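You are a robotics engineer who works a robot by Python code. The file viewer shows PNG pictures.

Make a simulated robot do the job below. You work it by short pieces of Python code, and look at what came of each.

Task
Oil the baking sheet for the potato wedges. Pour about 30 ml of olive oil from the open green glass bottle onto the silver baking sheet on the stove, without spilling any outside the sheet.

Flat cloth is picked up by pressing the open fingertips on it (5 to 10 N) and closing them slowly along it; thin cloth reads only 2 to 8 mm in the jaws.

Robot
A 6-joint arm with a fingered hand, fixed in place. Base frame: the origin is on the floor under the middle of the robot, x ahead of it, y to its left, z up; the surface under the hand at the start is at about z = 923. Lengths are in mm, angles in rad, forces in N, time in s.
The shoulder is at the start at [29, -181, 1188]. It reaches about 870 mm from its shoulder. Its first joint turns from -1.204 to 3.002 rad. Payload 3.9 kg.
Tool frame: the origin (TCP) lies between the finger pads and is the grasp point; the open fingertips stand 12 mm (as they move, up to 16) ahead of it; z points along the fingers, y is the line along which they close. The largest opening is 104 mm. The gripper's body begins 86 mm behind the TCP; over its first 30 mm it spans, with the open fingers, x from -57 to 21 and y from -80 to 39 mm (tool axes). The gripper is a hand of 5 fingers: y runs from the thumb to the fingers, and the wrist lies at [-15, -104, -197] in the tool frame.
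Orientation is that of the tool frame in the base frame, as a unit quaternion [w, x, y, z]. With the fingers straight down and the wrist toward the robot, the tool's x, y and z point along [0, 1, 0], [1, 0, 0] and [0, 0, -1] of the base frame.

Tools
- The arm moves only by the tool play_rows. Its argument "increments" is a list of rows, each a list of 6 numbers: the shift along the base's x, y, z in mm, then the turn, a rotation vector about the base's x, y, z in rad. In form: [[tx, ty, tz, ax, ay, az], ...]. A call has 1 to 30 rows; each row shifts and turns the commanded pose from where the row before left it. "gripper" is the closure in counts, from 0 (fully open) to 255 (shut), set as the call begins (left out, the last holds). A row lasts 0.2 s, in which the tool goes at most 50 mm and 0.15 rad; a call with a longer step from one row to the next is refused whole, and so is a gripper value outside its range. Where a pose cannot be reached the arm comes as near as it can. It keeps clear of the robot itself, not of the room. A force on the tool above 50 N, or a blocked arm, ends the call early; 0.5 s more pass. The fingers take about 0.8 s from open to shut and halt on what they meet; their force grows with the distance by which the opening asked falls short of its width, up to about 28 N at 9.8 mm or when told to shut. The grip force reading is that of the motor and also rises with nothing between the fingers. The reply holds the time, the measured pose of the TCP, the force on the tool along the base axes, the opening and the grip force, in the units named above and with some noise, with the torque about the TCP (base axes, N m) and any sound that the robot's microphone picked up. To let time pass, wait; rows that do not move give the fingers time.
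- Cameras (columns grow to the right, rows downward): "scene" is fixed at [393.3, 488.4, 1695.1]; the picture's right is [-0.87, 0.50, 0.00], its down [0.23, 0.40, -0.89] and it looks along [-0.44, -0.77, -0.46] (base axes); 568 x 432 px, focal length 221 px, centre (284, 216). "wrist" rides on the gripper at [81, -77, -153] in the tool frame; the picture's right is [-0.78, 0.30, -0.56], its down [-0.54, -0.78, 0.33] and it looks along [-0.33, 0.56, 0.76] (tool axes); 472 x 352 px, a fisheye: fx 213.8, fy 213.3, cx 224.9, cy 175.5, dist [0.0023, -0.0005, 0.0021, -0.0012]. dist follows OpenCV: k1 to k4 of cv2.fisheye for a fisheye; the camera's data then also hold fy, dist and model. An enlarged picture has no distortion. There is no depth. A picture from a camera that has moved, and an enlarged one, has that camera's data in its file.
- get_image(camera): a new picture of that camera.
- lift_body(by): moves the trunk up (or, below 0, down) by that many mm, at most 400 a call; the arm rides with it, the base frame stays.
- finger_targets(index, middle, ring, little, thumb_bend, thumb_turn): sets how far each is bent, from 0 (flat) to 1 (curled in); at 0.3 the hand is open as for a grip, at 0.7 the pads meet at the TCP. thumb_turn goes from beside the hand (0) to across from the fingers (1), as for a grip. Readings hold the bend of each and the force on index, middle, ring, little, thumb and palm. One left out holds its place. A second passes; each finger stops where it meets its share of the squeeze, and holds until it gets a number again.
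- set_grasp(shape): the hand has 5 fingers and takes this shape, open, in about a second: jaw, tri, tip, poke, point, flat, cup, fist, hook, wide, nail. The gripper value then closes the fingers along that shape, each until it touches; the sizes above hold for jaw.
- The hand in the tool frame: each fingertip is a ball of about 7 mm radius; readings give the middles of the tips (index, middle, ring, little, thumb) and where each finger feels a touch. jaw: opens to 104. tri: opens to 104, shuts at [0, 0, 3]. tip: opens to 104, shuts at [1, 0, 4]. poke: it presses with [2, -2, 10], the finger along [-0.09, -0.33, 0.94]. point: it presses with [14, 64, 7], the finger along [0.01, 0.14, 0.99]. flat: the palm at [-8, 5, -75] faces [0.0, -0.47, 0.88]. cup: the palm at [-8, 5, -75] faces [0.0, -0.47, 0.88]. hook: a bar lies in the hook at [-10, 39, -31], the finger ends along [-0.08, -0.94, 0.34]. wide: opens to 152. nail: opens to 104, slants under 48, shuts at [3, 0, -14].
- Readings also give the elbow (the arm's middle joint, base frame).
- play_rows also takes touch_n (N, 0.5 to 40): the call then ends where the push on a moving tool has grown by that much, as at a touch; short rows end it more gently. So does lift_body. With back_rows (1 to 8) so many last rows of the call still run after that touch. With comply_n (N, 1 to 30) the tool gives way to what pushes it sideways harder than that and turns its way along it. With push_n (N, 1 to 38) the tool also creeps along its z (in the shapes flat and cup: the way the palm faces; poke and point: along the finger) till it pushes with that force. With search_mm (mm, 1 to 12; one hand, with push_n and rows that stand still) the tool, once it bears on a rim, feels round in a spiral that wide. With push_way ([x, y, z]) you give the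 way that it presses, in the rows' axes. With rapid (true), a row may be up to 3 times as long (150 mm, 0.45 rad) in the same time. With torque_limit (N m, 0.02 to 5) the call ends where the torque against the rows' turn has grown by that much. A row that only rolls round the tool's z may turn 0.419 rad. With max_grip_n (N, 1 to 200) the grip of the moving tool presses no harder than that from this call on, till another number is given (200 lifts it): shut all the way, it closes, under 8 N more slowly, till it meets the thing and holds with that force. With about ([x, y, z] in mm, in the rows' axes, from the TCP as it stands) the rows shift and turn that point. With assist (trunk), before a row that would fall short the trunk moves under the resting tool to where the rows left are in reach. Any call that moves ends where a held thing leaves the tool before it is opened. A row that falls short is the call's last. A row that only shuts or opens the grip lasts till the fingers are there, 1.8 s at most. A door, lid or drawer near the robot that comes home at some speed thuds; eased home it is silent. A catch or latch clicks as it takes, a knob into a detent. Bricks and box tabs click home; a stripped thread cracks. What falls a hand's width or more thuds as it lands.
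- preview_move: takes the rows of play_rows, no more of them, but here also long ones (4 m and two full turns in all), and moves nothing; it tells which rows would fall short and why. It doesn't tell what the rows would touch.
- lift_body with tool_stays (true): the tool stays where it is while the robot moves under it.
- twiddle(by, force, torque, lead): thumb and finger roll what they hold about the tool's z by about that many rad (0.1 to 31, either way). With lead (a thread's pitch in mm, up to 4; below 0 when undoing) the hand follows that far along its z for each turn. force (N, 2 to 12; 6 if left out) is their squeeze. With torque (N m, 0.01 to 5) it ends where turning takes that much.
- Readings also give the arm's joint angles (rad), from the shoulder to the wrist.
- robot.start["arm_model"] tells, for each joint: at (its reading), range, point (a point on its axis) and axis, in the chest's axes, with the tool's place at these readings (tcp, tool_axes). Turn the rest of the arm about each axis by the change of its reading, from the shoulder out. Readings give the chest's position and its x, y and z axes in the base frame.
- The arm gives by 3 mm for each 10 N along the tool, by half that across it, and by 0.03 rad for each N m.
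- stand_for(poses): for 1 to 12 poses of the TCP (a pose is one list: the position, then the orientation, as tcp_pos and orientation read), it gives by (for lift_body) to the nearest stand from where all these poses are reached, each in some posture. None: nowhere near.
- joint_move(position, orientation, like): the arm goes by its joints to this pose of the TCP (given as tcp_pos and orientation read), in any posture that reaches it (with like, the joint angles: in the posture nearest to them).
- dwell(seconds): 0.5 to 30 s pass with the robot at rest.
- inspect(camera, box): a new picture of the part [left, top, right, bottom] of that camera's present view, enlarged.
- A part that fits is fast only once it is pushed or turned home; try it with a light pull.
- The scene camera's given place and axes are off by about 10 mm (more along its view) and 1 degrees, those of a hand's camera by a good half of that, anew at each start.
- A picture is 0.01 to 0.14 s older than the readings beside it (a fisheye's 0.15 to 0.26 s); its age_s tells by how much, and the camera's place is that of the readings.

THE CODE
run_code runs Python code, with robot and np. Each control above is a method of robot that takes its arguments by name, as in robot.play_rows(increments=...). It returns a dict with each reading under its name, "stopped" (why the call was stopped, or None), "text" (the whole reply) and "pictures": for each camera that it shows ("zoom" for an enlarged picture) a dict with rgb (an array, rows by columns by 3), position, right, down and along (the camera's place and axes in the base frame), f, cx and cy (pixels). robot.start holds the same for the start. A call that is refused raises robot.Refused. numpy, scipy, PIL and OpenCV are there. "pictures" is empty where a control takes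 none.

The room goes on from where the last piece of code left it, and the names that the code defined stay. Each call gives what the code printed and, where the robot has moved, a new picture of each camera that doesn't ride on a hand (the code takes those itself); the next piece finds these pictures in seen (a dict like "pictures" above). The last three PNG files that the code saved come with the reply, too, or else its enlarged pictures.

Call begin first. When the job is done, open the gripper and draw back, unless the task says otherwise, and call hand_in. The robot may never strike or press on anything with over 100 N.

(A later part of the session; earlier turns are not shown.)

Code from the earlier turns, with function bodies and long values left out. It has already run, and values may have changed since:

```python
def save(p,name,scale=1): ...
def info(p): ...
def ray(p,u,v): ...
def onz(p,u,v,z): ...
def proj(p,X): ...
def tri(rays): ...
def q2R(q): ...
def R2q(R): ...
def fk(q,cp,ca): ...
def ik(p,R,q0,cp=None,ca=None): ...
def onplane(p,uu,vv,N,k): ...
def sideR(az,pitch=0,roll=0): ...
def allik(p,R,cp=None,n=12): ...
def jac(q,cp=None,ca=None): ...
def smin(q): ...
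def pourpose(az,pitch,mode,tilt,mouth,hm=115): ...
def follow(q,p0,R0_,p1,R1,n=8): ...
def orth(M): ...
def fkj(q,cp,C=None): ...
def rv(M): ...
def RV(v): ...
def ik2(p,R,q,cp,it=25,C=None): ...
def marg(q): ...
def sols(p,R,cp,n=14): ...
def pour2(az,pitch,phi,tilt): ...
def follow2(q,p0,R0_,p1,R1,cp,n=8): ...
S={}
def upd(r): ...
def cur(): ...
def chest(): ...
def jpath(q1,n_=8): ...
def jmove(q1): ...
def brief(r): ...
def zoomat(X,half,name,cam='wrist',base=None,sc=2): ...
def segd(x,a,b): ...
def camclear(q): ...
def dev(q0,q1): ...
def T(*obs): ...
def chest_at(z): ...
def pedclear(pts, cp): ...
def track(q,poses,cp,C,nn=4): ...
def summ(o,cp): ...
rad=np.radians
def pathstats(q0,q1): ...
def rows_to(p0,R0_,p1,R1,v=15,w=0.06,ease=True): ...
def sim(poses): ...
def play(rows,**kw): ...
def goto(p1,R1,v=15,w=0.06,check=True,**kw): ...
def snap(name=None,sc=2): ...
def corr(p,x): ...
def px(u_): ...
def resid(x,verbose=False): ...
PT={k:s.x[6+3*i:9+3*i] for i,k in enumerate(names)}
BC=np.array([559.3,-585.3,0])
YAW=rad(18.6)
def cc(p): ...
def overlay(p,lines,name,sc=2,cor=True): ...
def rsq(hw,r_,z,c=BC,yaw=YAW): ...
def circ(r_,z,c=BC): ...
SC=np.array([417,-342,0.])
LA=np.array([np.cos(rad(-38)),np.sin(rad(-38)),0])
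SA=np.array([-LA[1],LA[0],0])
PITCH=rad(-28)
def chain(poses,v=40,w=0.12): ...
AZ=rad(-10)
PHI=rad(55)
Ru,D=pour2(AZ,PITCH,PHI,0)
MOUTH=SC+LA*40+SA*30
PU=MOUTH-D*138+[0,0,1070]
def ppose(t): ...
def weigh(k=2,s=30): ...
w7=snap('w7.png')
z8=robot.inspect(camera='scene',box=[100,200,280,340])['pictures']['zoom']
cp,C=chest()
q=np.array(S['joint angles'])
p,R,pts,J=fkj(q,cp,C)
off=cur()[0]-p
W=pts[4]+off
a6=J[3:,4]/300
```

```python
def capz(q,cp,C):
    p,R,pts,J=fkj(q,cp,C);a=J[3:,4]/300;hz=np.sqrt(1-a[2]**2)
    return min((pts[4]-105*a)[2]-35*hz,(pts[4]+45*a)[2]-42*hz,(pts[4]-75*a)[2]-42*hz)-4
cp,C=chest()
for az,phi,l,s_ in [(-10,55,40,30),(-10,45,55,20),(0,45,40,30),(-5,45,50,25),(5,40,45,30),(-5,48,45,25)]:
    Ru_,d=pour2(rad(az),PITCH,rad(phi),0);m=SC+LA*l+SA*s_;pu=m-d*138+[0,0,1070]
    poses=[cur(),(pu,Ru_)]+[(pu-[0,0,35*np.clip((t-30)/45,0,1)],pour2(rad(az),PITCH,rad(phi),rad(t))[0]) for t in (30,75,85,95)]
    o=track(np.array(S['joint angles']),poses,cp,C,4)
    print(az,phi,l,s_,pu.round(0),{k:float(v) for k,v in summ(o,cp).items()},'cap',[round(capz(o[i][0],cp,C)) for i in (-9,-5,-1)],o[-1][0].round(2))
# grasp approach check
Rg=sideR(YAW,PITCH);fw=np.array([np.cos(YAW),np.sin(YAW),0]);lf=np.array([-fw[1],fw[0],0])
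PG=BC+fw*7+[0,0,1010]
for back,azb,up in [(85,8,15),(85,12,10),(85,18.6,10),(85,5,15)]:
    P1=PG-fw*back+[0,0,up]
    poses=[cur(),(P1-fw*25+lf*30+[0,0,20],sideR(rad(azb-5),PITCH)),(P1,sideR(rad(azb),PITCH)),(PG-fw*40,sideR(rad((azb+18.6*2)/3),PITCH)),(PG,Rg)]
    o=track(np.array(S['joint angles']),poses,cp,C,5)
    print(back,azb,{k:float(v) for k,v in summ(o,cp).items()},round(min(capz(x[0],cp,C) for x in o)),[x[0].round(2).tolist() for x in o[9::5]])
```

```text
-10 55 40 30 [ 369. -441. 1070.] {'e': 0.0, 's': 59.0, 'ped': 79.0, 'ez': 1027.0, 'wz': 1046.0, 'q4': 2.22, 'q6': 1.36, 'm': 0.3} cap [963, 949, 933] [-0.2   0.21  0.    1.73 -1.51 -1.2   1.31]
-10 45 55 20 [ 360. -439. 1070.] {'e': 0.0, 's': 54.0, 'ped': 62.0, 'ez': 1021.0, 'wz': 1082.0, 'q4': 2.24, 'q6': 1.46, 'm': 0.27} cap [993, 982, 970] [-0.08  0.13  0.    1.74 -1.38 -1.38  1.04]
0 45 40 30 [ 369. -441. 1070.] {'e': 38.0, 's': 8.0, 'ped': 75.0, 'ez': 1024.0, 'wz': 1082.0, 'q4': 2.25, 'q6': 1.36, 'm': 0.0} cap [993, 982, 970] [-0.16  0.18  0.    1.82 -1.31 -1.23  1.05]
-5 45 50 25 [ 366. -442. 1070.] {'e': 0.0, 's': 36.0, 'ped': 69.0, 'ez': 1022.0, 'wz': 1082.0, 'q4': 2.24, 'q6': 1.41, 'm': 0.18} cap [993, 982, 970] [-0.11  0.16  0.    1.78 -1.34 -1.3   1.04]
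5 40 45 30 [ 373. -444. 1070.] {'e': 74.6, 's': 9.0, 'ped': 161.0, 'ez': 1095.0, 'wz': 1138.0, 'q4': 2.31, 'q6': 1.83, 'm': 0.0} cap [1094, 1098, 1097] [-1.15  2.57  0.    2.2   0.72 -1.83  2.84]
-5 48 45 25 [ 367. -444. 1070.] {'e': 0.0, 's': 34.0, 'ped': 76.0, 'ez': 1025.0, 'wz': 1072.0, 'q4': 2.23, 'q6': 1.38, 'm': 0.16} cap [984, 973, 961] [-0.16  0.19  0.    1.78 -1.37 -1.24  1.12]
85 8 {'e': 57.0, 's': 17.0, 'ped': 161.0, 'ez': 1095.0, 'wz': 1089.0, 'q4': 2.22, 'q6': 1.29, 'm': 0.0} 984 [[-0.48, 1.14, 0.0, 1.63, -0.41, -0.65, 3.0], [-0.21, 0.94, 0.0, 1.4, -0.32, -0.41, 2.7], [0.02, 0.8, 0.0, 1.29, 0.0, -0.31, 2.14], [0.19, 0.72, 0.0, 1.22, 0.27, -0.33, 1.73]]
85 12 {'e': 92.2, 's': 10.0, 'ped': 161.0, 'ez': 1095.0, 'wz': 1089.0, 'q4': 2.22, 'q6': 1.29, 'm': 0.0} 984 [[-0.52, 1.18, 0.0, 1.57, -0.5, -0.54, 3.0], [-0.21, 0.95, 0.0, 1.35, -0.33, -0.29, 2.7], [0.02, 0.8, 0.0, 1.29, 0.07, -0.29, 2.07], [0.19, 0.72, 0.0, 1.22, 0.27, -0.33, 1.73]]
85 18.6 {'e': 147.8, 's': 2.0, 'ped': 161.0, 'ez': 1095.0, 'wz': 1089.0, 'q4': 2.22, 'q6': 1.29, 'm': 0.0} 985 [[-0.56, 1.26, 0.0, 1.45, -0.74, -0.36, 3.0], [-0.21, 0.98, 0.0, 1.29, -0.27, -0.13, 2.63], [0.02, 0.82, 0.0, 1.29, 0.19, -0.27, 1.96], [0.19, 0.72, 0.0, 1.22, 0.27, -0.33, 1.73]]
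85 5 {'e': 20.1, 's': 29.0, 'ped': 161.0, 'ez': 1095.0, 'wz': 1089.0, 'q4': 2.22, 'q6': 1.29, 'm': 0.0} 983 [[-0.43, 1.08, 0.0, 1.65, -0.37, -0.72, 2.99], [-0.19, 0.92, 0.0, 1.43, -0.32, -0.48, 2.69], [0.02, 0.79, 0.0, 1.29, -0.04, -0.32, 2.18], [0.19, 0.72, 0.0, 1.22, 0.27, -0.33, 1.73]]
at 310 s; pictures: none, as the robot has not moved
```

```python
AZ=rad(-12);PHI=rad(45)
Ru,D=pour2(AZ,PITCH,PHI,0);MOUTH=SC+LA*55+SA*20;PU=MOUTH-D*138+[0,0,1070]
def ppose(t): return PU-[0,0,35*np.clip((t-30)/45,0,1)],pour2(AZ,PITCH,PHI,rad(t))[0]
def seg(a,b,r_,k=5): return [np.r_[np.array(a)+(np.array(b)-a)*s_,r_] for s_ in np.linspace(0,1,k)]
HS=np.array(seg([0,-60,2],[3,-55,-35],10)+seg([3,-55,-35],[5,-35,-95],16)+seg([6,59,3],[10,60,-28],9)+seg([10,60,-28],[12,35,-65],11)+seg([-28,60,0],[-28,60,-32],9)+seg([-43,57,-19],[-45,35,-70],9)+seg([10,30,-76],[10,-20,-102],12)+seg([-45,30,-76],[-45,-20,-102],12))
def bdist(X):
    l=RV([0,0,-YAW])@(X-BC);z=X[2]
    d1=np.hypot(max(0,abs(l[0])-23.5),max(0,abs(l[1])-23.5))-8
    d1=np.hypot(max(d1,0),max(0,z-1060)) if z>1060 else d1
    rr=np.interp(z,[1060,1092,1149],[36,15,15]);d2=np.hypot(l[0],l[1])-rr
    if z>1149:d2=np.hypot(max(d2,0),z-1149)
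    return min(d1,d2) if z>1060 else d1
def hclear(p,R): 
    d=[bdist(p+R@h[:3])-h[3] for h in HS];return round(min(d)),int(np.argmin(d))//5
for a2,a3 in [(-5,8),(-10,5),(0,10)]:
    WP=[(np.array([465,-500,1050.]),sideR(rad(-12),PITCH)),(BC-fw*76+lf*8+[0,0,1020],sideR(rad(a2),PITCH)),(BC-fw*38+lf*2+[0,0,1010],sideR(rad(a3),PITCH)),(BC-fw*12+[0,0,1010],sideR(rad(16),PITCH)),(PG,Rg)]
    p,R,_,_=fkj(np.array(S['joint angles']),cp,C);off=p-cur()[0]
    o=track(np.array(S['joint angles']),[(a+off,b) for a,b in [cur()]+WP],cp,C,4)
    print(a2,a3,{k:float(v) for k,v in summ(o,cp).items()},round(min(capz(x[0],cp,C) for x in o)))
    print([(hclear(fkj(x[0],cp,C)[0]-off,fkj(x[0],cp,C)[1]),round(x[0][6],2)) for x in o[6:]])
    print(robot.preview_move(increments=chain(WP,40,0.12))['text'].split('\n')[0])
```

```text
-5 8 {'e': 0.0, 's': 50.0, 'ped': 145.0, 'ez': 1067.0, 'wz': 1092.0, 'q4': 2.23, 'q6': 1.3, 'm': 0.29} 981
[((82, 2), np.float64(2.53)), ((55, 2), np.float64(2.5)), ((49, 2), np.float64(2.56)), ((51, 2), np.float64(2.61)), ((49, 0), np.float64(2.64)), ((29, 0), np.float64(2.66)), ((26, 0), np.float64(2.62)), ((23, 0), np.float64(2.56)), ((21, 0), np.float64(2.49)), ((19, 0), np.float64(2.4)), ((19, 2), np.float64(2.32)), ((18, 2), np.float64(2.22)), ((16, 1), np.float64(2.11)), ((12, 1), np.float64(1.99)), ((10, 1), np.float64(1.93)), ((9, 1), np.float64(1.87)), ((6, 3), np.float64(1.82)), ((3, 3), np.float64(1.76))]
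every row is in reach
-10 5 {'e': 0.0, 's': 50.0, 'ped': 145.0, 'ez': 1067.0, 'wz': 1092.0, 'q4': 2.23, 'q6': 1.3, 'm': 0.29} 980
[((82, 2), np.float64(2.53)), ((55, 2), np.float64(2.5)), ((50, 2), np.float64(2.56)), ((53, 2), np.float64(2.6)), ((46, 0), np.float64(2.63)), ((25, 0), np.float64(2.65)), ((22, 0), np.float64(2.62)), ((20, 0), np.float64(2.57)), ((19, 0), np.float64(2.52)), ((18, 0), np.float64(2.44)), ((19, 0), np.float64(2.36)), ((18, 2), np.float64(2.26)), ((16, 1), np.float64(2.14)), ((12, 1), np.float64(1.99)), ((10, 1), np.float64(1.93)), ((9, 1), np.float64(1.87)), ((6, 3), np.float64(1.82)), ((3, 3), np.float64(1.76))]
every row is in reach
0 10 {'e': 0.0, 's': 50.0, 'ped': 145.0, 'ez': 1067.0, 'wz': 1092.0, 'q4': 2.23, 'q6': 1.3, 'm': 0.29} 981
[((82, 2), np.float64(2.53)), ((55, 2), np.float64(2.5)), ((48, 2), np.float64(2.57)), ((48, 2), np.float64(2.62)), ((49, 2), np.float64(2.66)), ((34, 0), np.float64(2.68)), ((29, 0), np.float64(2.62)), ((25, 0), np.float64(2.55)), ((22, 0), np.float64(2.47)), ((20, 0), np.float64(2.36)), ((19, 2), np.float64(2.28)), ((18, 2), np.float64(2.19)), ((16, 1), np.float64(2.09)), ((12, 1), np.float64(1.99)), ((10, 1), np.float64(1.93)), ((9, 1), np.float64(1.87)), ((6, 3), np.float64(1.82)), ((3, 3), np.float64(1.76))]
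every row is in reach
at 310 s; pictures: scene
```

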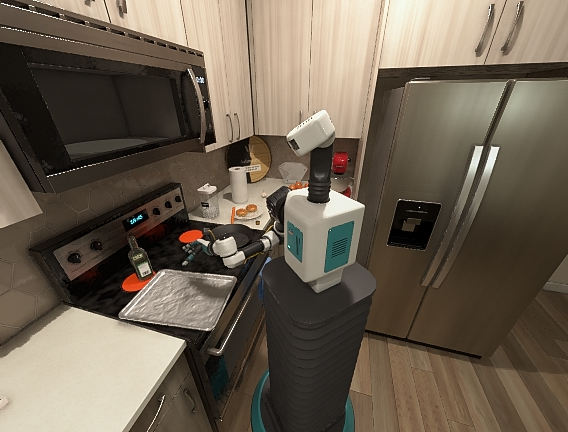

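```python
WP=[(np.array([465,-500,1050.]),sideR(rad(-12),PITCH)),(BC-fw*76+lf*8+[0,0,1020],sideR(rad(-3),PITCH)),(BC-fw*38+lf*2+[0,0,1010],sideR(rad(9),PITCH)),(BC-fw*12+[0,0,1010],sideR(rad(16.5),PITCH)),(PG,Rg)]
goto(*WP[0]);goto(*WP[1],v=10,w=0.04)
w8=snap('w8.png');zb8=zoomat(BC+[0,0,1035],95,None,base=w8)
L=[(rsq(31.5,8,925),(0,255,255)),(rsq(31.5,8,1057),(0,255,255)),(circ(14,1148.5),(0,255,255)),(np.array([PT[k] for k in('TL','TR','BR','BL','TL')]),(255,0,255))]
overlay(zb8,L,'o1.png')
z9=robot.inspect(camera='scene',box=[115,222,215,298])['pictures']['zoom'];save(z9,'z9.png',2)
```

```text
sim {'e': 0.0, 's': 59.0, 'ped': 145.0, 'ez': 1067.0, 'wz': 1132.0, 'q4': 2.23, 'q6': 1.3, 'm': 0.29, 'hand_z': 1018, 'bottle': 98} [-0.11  0.55  0.    1.84 -0.53 -1.15  2.5 ]
t 313.6 tcp [464.5, -501.8, 1051.3] q [-0.113, 0.565, 0.0, 1.843, -0.522, -1.15, 2.512] elbow [8.7, -356.8, 1071.6] F [0.1, -0.1, 0.0] w 103.6 stopped None
err [-0.5 -1.8  1.3] [ 0.19 -0.13  0.07]
sim {'e': 0.0, 's': 84.0, 'ped': 148.0, 'ez': 1069.0, 'wz': 1103.0, 'q4': 1.84, 'q6': 1.15, 'm': 0.34, 'hand_z': 988, 'bottle': 80} [-0.14  0.82  0.    1.5  -0.36 -0.7   2.67]
t 316.7 tcp [485.7, -601.4, 1019.2] q [-0.138, 0.819, 0.0, 1.499, -0.368, -0.705, 2.66] elbow [6.8, -422.7, 1118.2] F [0.0, 0.0, 0.4] w 103.6 stopped None
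err [ 1.   0.6 -0.8] [-0.02  0.09 -0.09]
at 317 s; pictures: scene, w8.png, o1.png, z9.png
```

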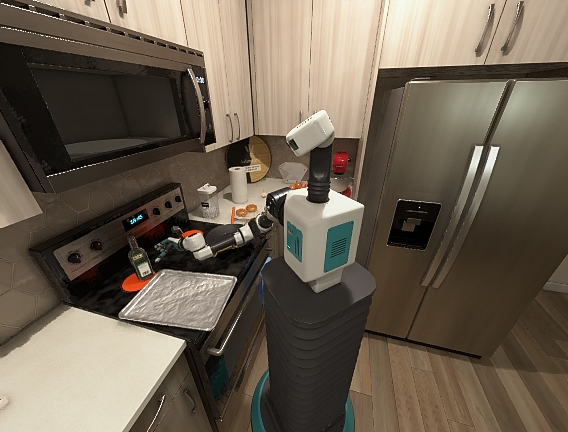

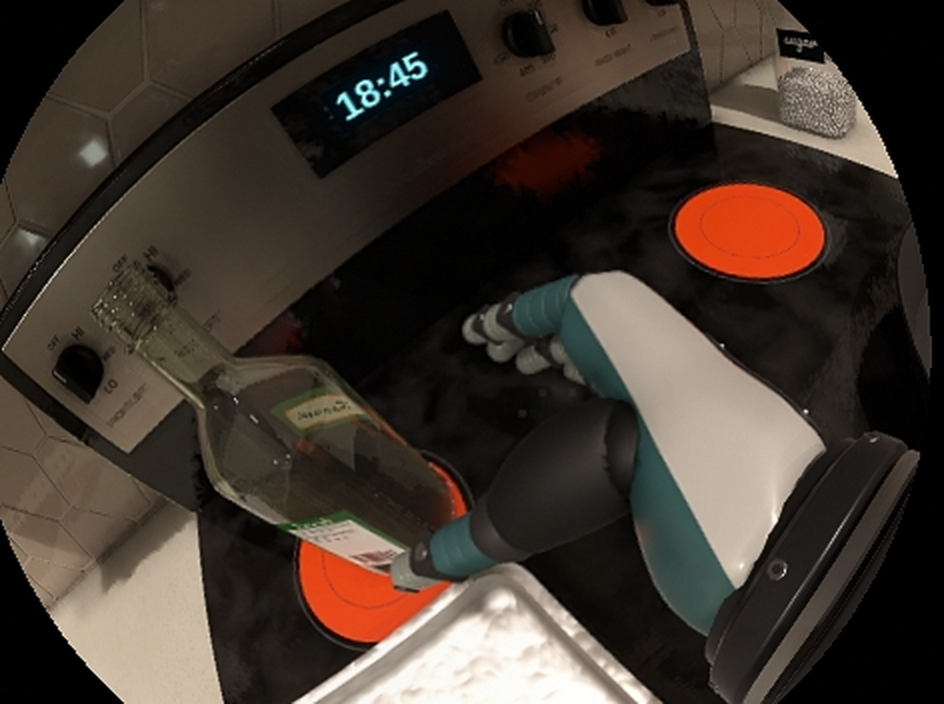

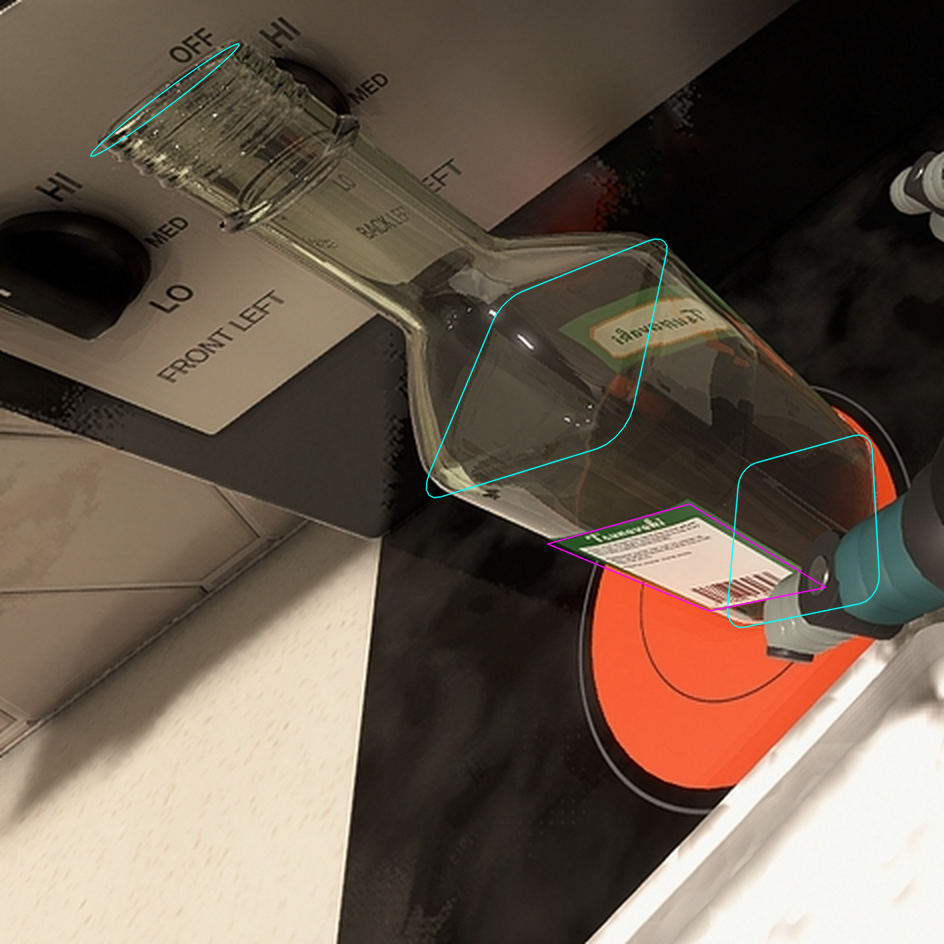

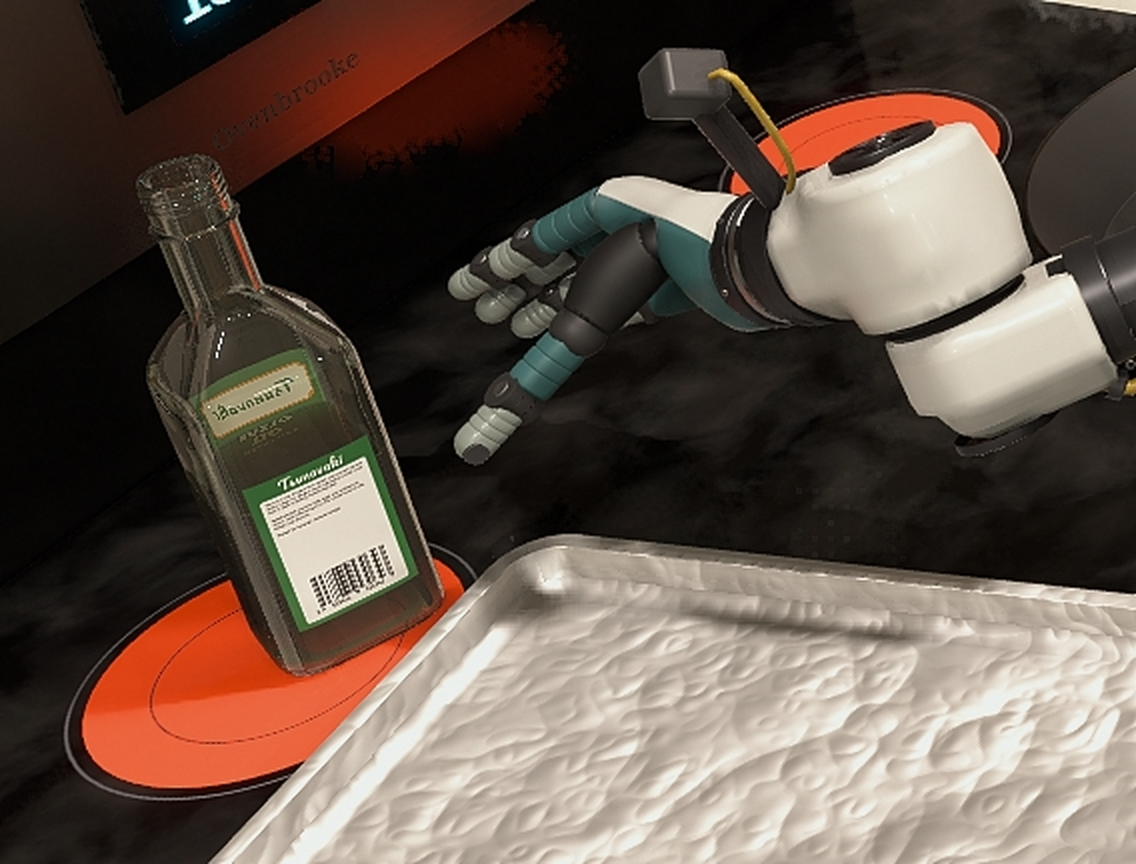

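```python
goto(*WP[2],v=6,w=0.03);goto(*WP[3],v=5,w=0.025)
w9=snap();zb9=zoomat(BC+[0,0,1025],110,None,base=w9);overlay(zb9,L,'o1.png')
z9=robot.inspect(camera='scene',box=[115,222,215,298])['pictures']['zoom'];save(z9,'z9.png',2);print(S['finger forces'])
```

```text
sim {'e': 0.0, 's': 57.0, 'ped': 182.0, 'ez': 1115.0, 'wz': 1093.0, 'q4': 1.5, 'q6': 0.7, 'm': 0.34, 'hand_z': 978, 'bottle': 69} [-0.02  0.78  0.    1.34 -0.21 -0.43  2.38]
t 318.9 tcp [520.5, -594.8, 1008.0] q [-0.021, 0.78, 0.0, 1.346, -0.237, -0.428, 2.402] elbow [35.9, -413.3, 1115.8] F [0.1, 0.3, 0.0] w 103.6 stopped None
err [-2.1  0.7 -2. ] [-0.16 -0.1  -0.26]
sim {'e': 0.0, 's': 50.0, 'ped': 180.0, 'ez': 1113.0, 'wz': 1091.0, 'q4': 1.35, 'q6': 0.43, 'm': 0.6, 'hand_z': 976, 'bottle': 66} [ 0.09  0.76  0.    1.28  0.11 -0.34  1.96]
t 321.5 tcp [548.3, -590.3, 1012.1] q [0.093, 0.761, 0.0, 1.285, 0.117, -0.344, 1.958] elbow [59.7, -410.1, 1114.5] F [0.5, -0.4, 0.9] w 103.6 stopped None
err [ 0.4 -1.2  2.1] [-0.01  0.11  0.  ]
[0.0, 0.0, 0.0, 0.0, 0.0, 0.1]
at 322 s; pictures: scene, o1.png, z9.png
```

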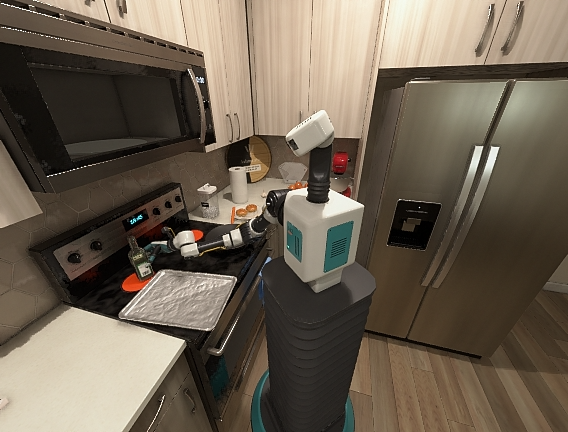

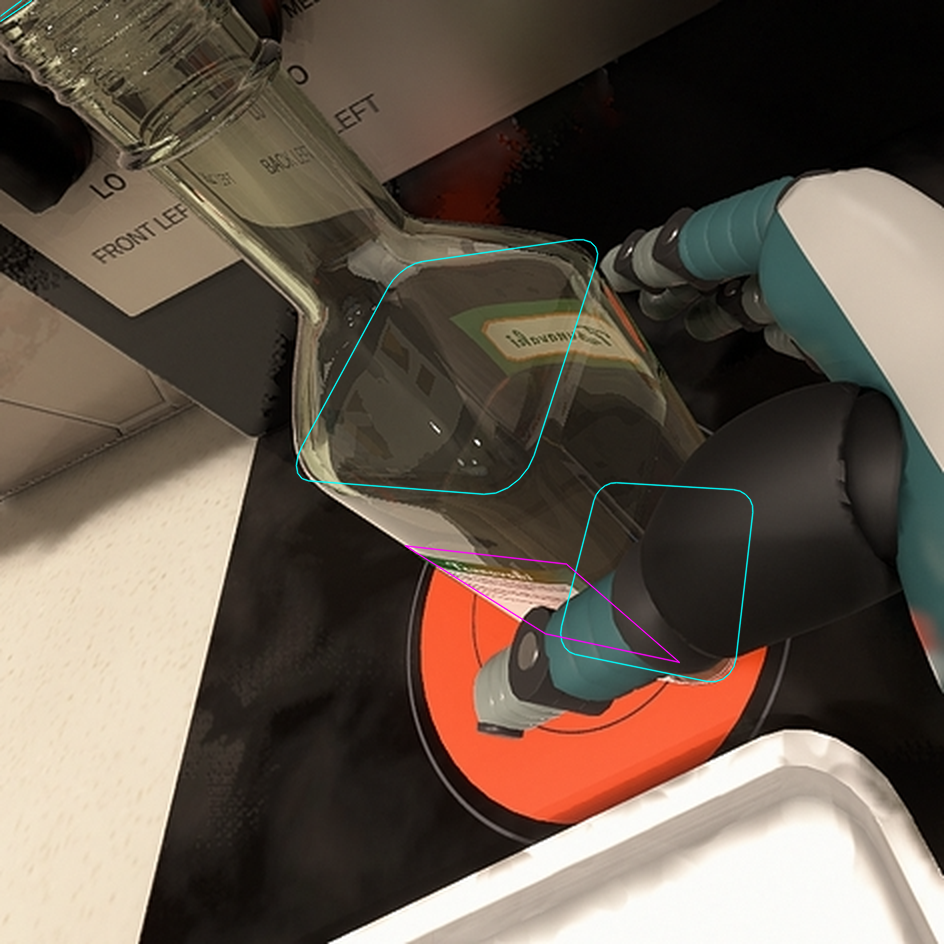

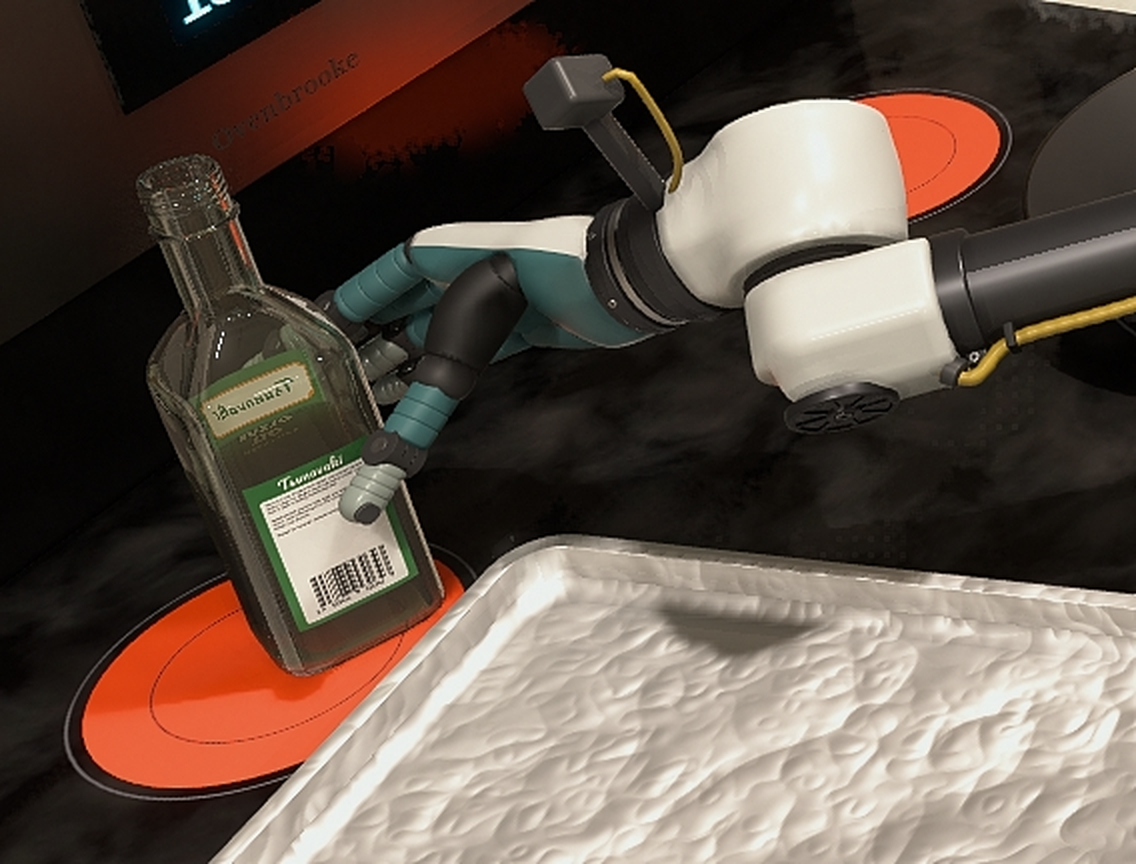

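```python
PG=BC+fw*5+[0,0,1010]
goto(PG,Rg,v=3,w=0.015,check=False)
print(S['finger forces'])
p,R=cur();print('offset fwd,left',(p-BC)@fw,(p-BC)@lf)
r=upd(robot.play_rows(increments=[[0]*6]*10,gripper=255,max_grip_n=5));print(r['text'])
z9=robot.inspect(camera='scene',box=[115,222,215,298])['pictures']['zoom'];save(z9,'z9.png',2)
w9=snap();zb9=zoomat(BC+[0,0,1025],110,None,base=w9);overlay(zb9,L,'o1.png')
```

```text
t 323.5 tcp [563.9, -584.3, 1009.0] q [0.162, 0.731, 0.0, 1.248, 0.26, -0.344, 1.761] elbow [78.8, -400.5, 1115.0] F [-0.4, 0.4, 0.4] w 103.6 stopped None
err [-0.1 -0.6 -1. ] [0.33 0.09 0.27]
[0.0, 0.0, 0.0, 0.1, 0.0, 0.1]
offset fwd,left 4.6786939953421856 -0.5194444127615435
time_s: 327.3
tcp_pos: [564.2, -584.1, 1009.1]
orientation: [-0.087, 0.846, 0.139, 0.508]
ft_force: [-0.6, 0.5, -0.5]
mean force: [-0.29, 0.16, 0.05]
ft_torque: [-0.03, 0.01, -0.03]
grip_width: 60.4
grasp_force: 5.2
shape: jaw
bend: [0.48, 0.47, 0.48, 0.52, 0.47, 0.99]
finger forces: [2.1, 1.3, 1.1, 0.1, 5.4, 0.0]
fingertips: [[6.3, 36.2, 3.9], [-11.3, 37.5, 4.4], [-27.9, 36.7, 0.2], [-42.7, 33.3, -11.9], [-0.4, -39.6, 2.9]]
touch: [[5.5, 30.6, 4.2], [-11.6, 30.9, 4.0], [-27.0, 29.4, 1.0], -, [0.3, -35.2, 3.2]]
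joint angles: [0.164, 0.73, 0.0, 1.246, 0.26, -0.344, 1.759]
elbow: [79.6, -403.7, 1110.0]
joints allow a turn about the tool's z of: [1.745, -0.349]
trunk travel left (down, up): [-452.0, 5.0]
chest position: [-29.8, -4.8, 1349.4]
chest axes: [[1.0, 0.0, -0.0006], [0.0, 1.0, 0.0038], [0.0006, -0.0038, 1.0]]
at 327 s; pictures: scene, z9.png, o1.png
```

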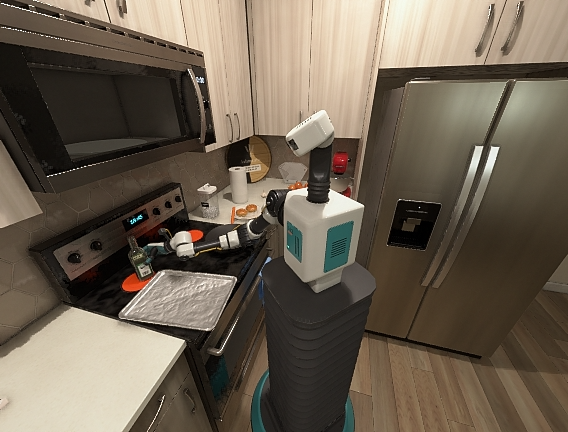

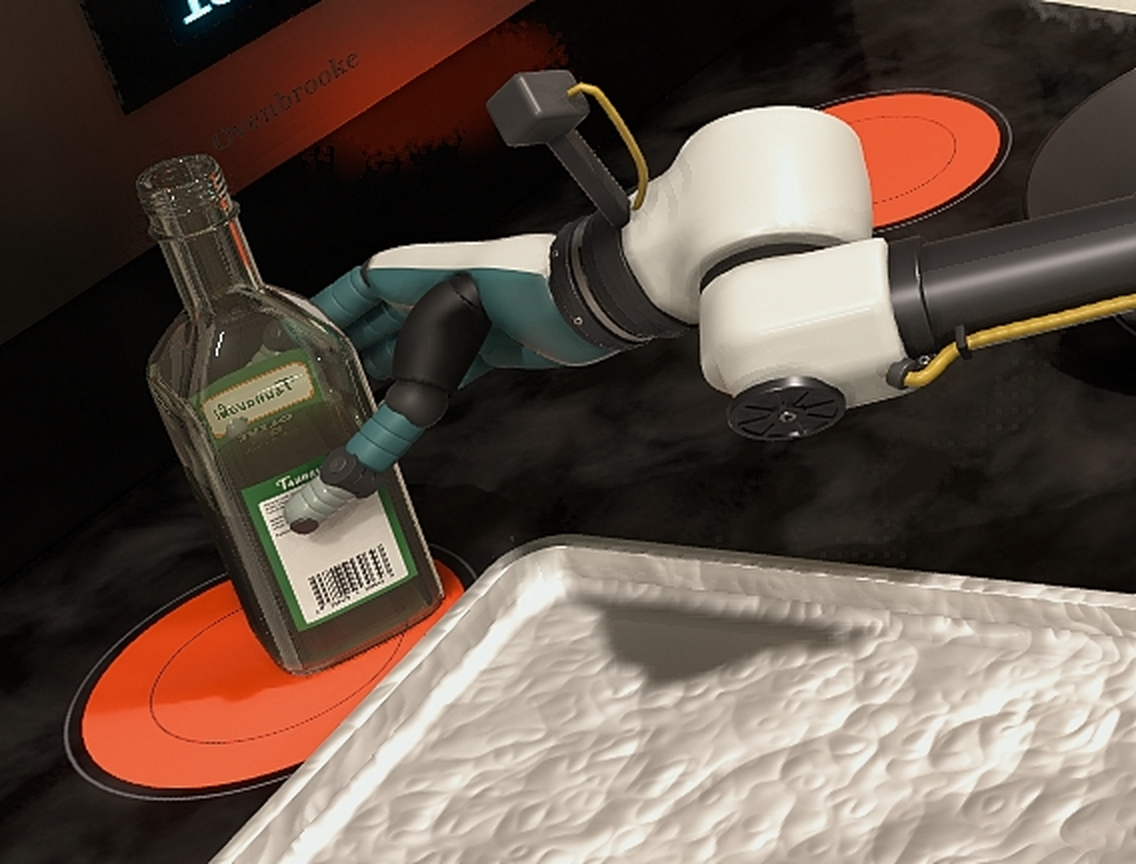

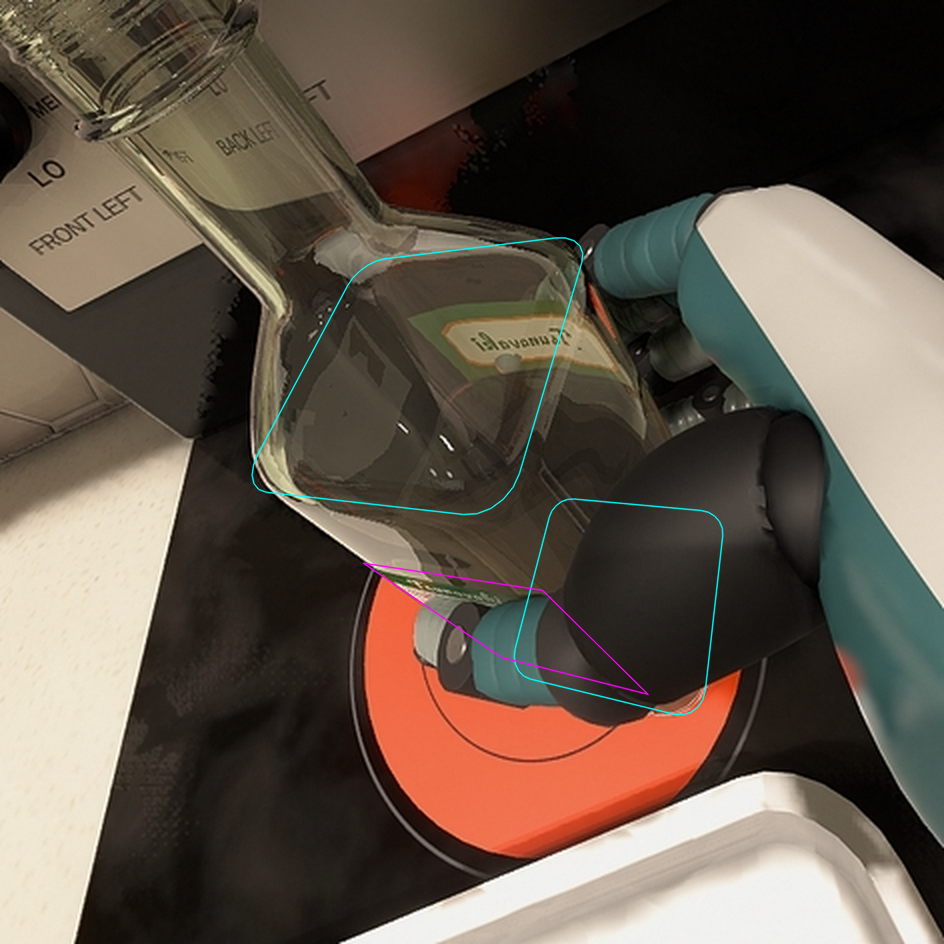

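```python
def hand(r):
    print({k:r.get(k) for k in('grip_width','grasp_force','finger forces','touch','ft_torque','mean force')})
r=upd(robot.play_rows(increments=[[0]*6]*6,gripper=255,max_grip_n=14));hand(r)
r=upd(robot.play_rows(increments=[[0]*6]*6,gripper=255,max_grip_n=200));hand(r);brief(r)
PGR,RGR=cur()
BOX=[60,90,300,330]
g0=robot.inspect(camera='wrist',box=[0,60,280,340])['pictures']['zoom'];save(g0,'g0.png',2)
r=play([[0,0,1,0,0,0]]*3+[[0,0,2,0,0,0]]*6+[[0]*6]*6);hand(r)
g1=robot.inspect(camera='wrist',box=[0,60,280,340])['pictures']['zoom'];save(g1,'g1.png',2)
z9=robot.inspect(camera='scene',box=[115,222,215,298])['pictures']['zoom'];save(z9,'z9.png',2)
```

```text
{'grip_width': 58.8, 'grasp_force': 14.1, 'finger forces': [7.0, 3.4, 2.4, 0.1, 13.1, 0.0], 'touch': [[5.2, 30.5, 4.5], [-10.9, 31.1, 4.0], [-28.0, 31.5, 1.7], None, [0.0, -33.8, 3.7]], 'ft_torque': [-0.09, -0.02, 0.03], 'mean force': [-0.21, 0.71, -0.22]}
{'grip_width': 53.3, 'grasp_force': 28.5, 'finger forces': [14.8, 8.2, 4.7, 0.0, 27.5, 0.1], 'touch': [[5.8, 31.1, 4.2], [-12.1, 31.7, 2.8], [-27.0, 31.3, -0.4], None, [-0.1, -34.0, 3.5]], 'ft_torque': [-0.14, -0.04, -0.01], 'mean force': [0.09, 0.24, -0.1]}
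t 329.9 tcp [564.2, -584.0, 1009.0] q [0.162, 0.73, 0.0, 1.246, 0.251, -0.339, 1.765] elbow [78.0, -404.8, 1110.9] F [0.0, -0.9, -0.5] w 53.3 stopped None
t 333.6 tcp [564.1, -583.9, 1024.7] q [0.145, 0.757, 0.0, 1.3, 0.251, -0.379, 1.799] elbow [75.6, -410.2, 1115.7] F [0.4, 0.8, -5.3] w 51.2 stopped None
{'grip_width': 51.2, 'grasp_force': 27.8, 'finger forces': [14.8, 7.8, 4.5, 1.1, 27.8, 0.1], 'touch': [[6.0, 30.9, 4.5], [-11.4, 30.7, 3.6], [-27.2, 31.1, 0.7], [-40.9, 28.5, -8.8], [-1.3, -33.2, 4.0]], 'ft_torque': [-0.01, -0.03, -0.02], 'mean force': [0.01, 0.31, -5.03]}
at 334 s; pictures: scene, g0.png, g1.png, z9.png
```

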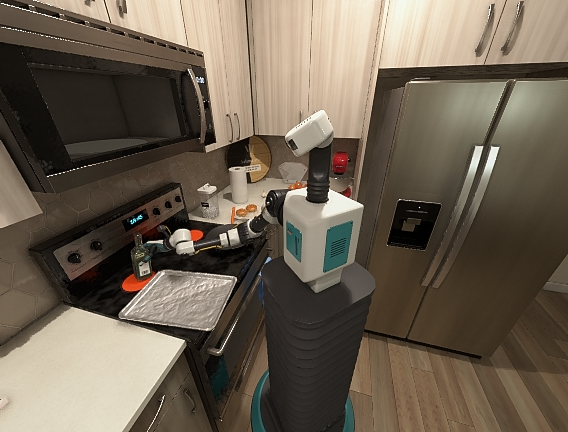

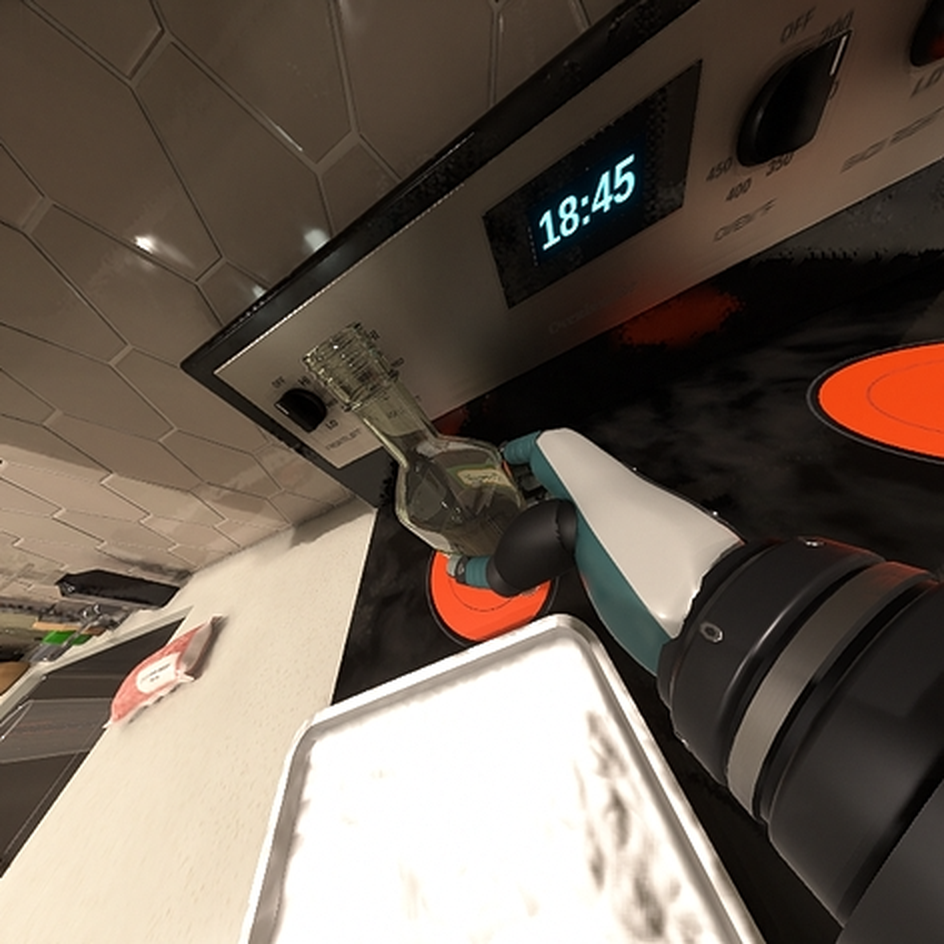

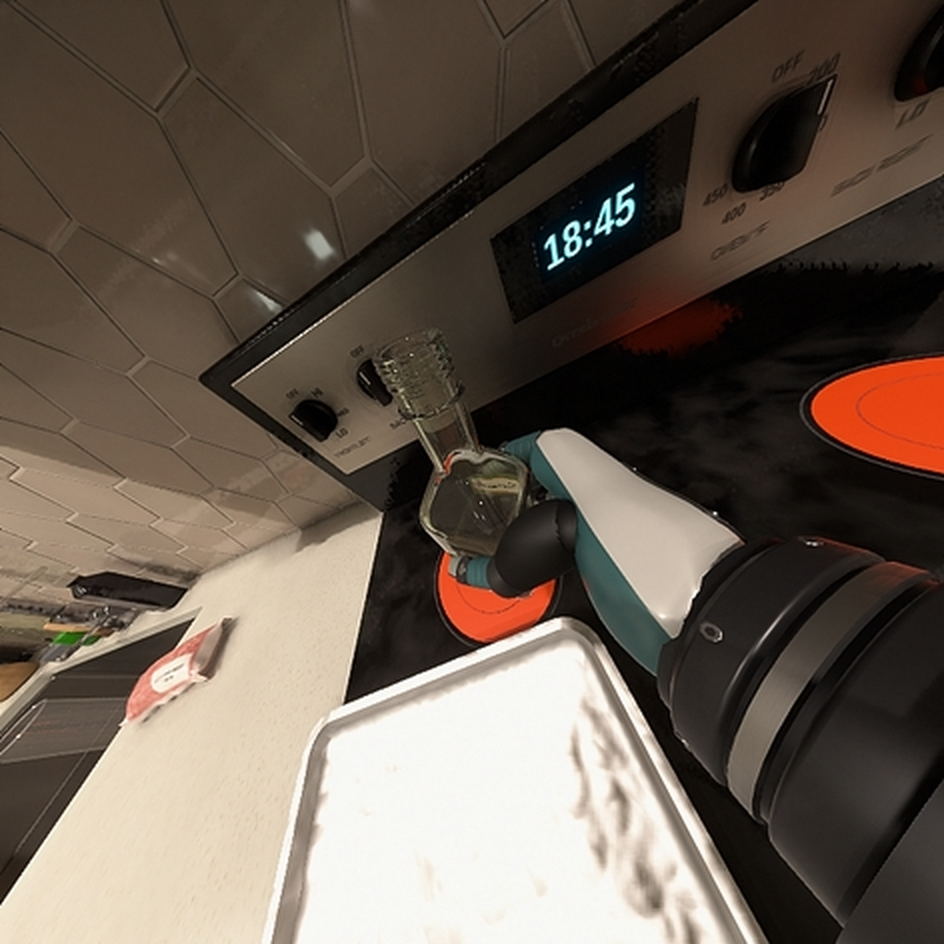

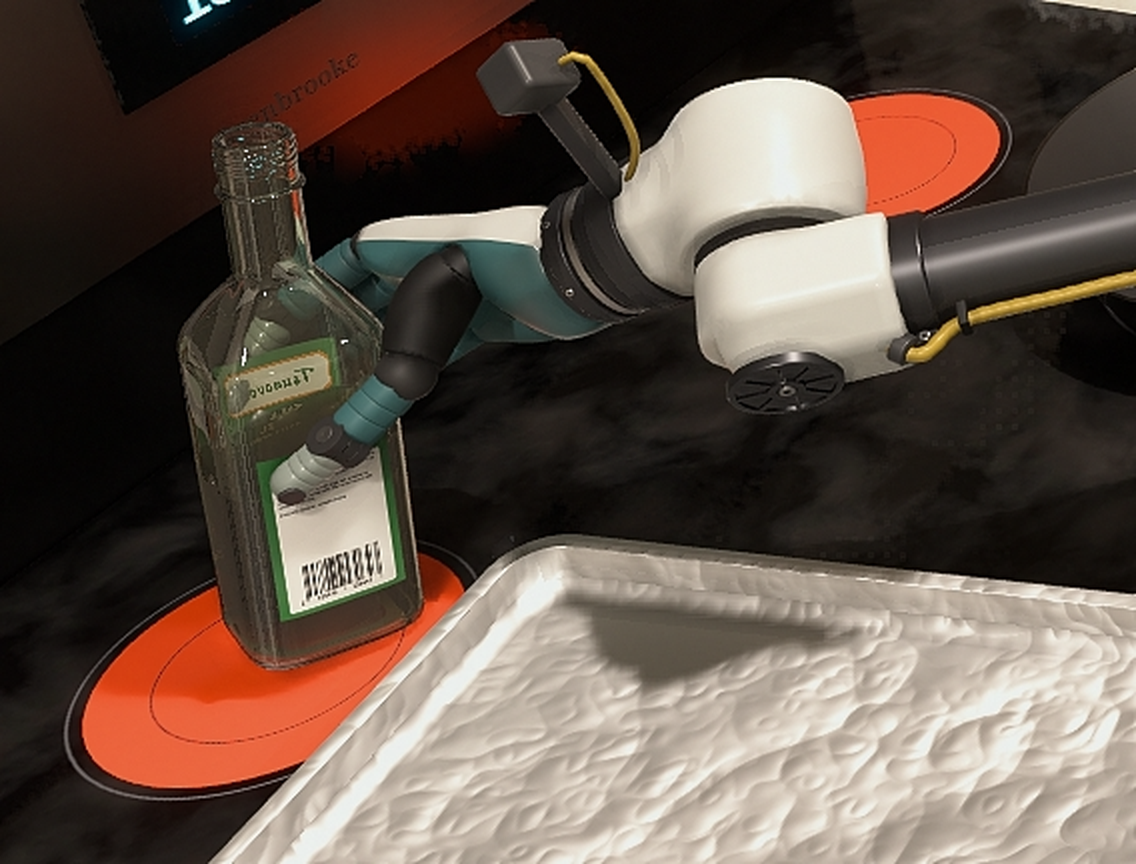

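```python
print(S['text'])
def sz(name=None,box=[115,222,215,298]):
    z=robot.inspect(camera='scene',box=box)['pictures']['zoom']
    if name:save(z,name,2)
    return z
r=upd(robot.dwell(seconds=5));hand(r);print(r['fingertips'],r['bend'])
za=sz('z9.png')
w10=snap('w10.png')
g2=robot.inspect(camera='wrist',box=[0,60,280,340])['pictures']['zoom'];save(g2,'g2.png',2)
```

```text
time_s: 333.6
tcp_pos: [564.1, -583.9, 1024.7]
orientation: [-0.085, 0.846, 0.14, 0.508]
ft_force: [0.4, 0.8, -5.3]
mean force: [0.01, 0.31, -5.03]
ft_torque: [-0.01, -0.03, -0.02]
grip_width: 51.2
grasp_force: 27.8
shape: jaw
bend: [0.48, 0.48, 0.48, 0.53, 0.54, 1.0]
finger forces: [14.8, 7.8, 4.5, 1.1, 27.8, 0.1]
fingertips: [[6.0, 34.9, 3.7], [-12.5, 36.2, 4.2], [-27.3, 35.3, 0.2], [-42.6, 31.3, -12.3], [0.3, -37.7, 3.5]]
touch: [[6.0, 30.9, 4.5], [-11.4, 30.7, 3.6], [-27.2, 31.1, 0.7], [-40.9, 28.5, -8.8], [-1.3, -33.2, 4.0]]
joint angles: [0.145, 0.757, 0.0, 1.3, 0.251, -0.379, 1.799]
elbow: [75.6, -410.2, 1115.7]
joints allow a turn about the tool's z of: [1.745, -0.349]
trunk travel left (down, up): [-452.0, 5.0]
chest position: [-28.7, -5.6, 1349.3]
chest axes: [[1.0, 0.0, -0.0013], [0.0, 1.0, 0.0047], [0.0013, -0.0047, 1.0]]
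{'grip_width': 51.0, 'grasp_force': 27.8, 'finger forces': [14.9, 8.3, 4.8, 0.8, 28.4, 0.0], 'touch': [[6.6, 31.1, 3.9], [-11.6, 31.4, 4.4], [-27.9, 30.9, -0.2], [-40.9, 28.2, -8.6], [-0.9, -34.0, 3.1]], 'ft_torque': [0.01, -0.01, 0.01], 'mean force': [-0.12, -0.05, -5.26]}
[[6.0, 34.9, 3.7], [-12.5, 36.2, 4.2], [-27.5, 35.0, 0.0], [-42.6, 31.3, -12.3], [0.3, -37.7, 3.5]] [0.48, 0.48, 0.49, 0.53, 0.54, 1.0]
at 339 s; pictures: scene, z9.png, w10.png, g2.png
```

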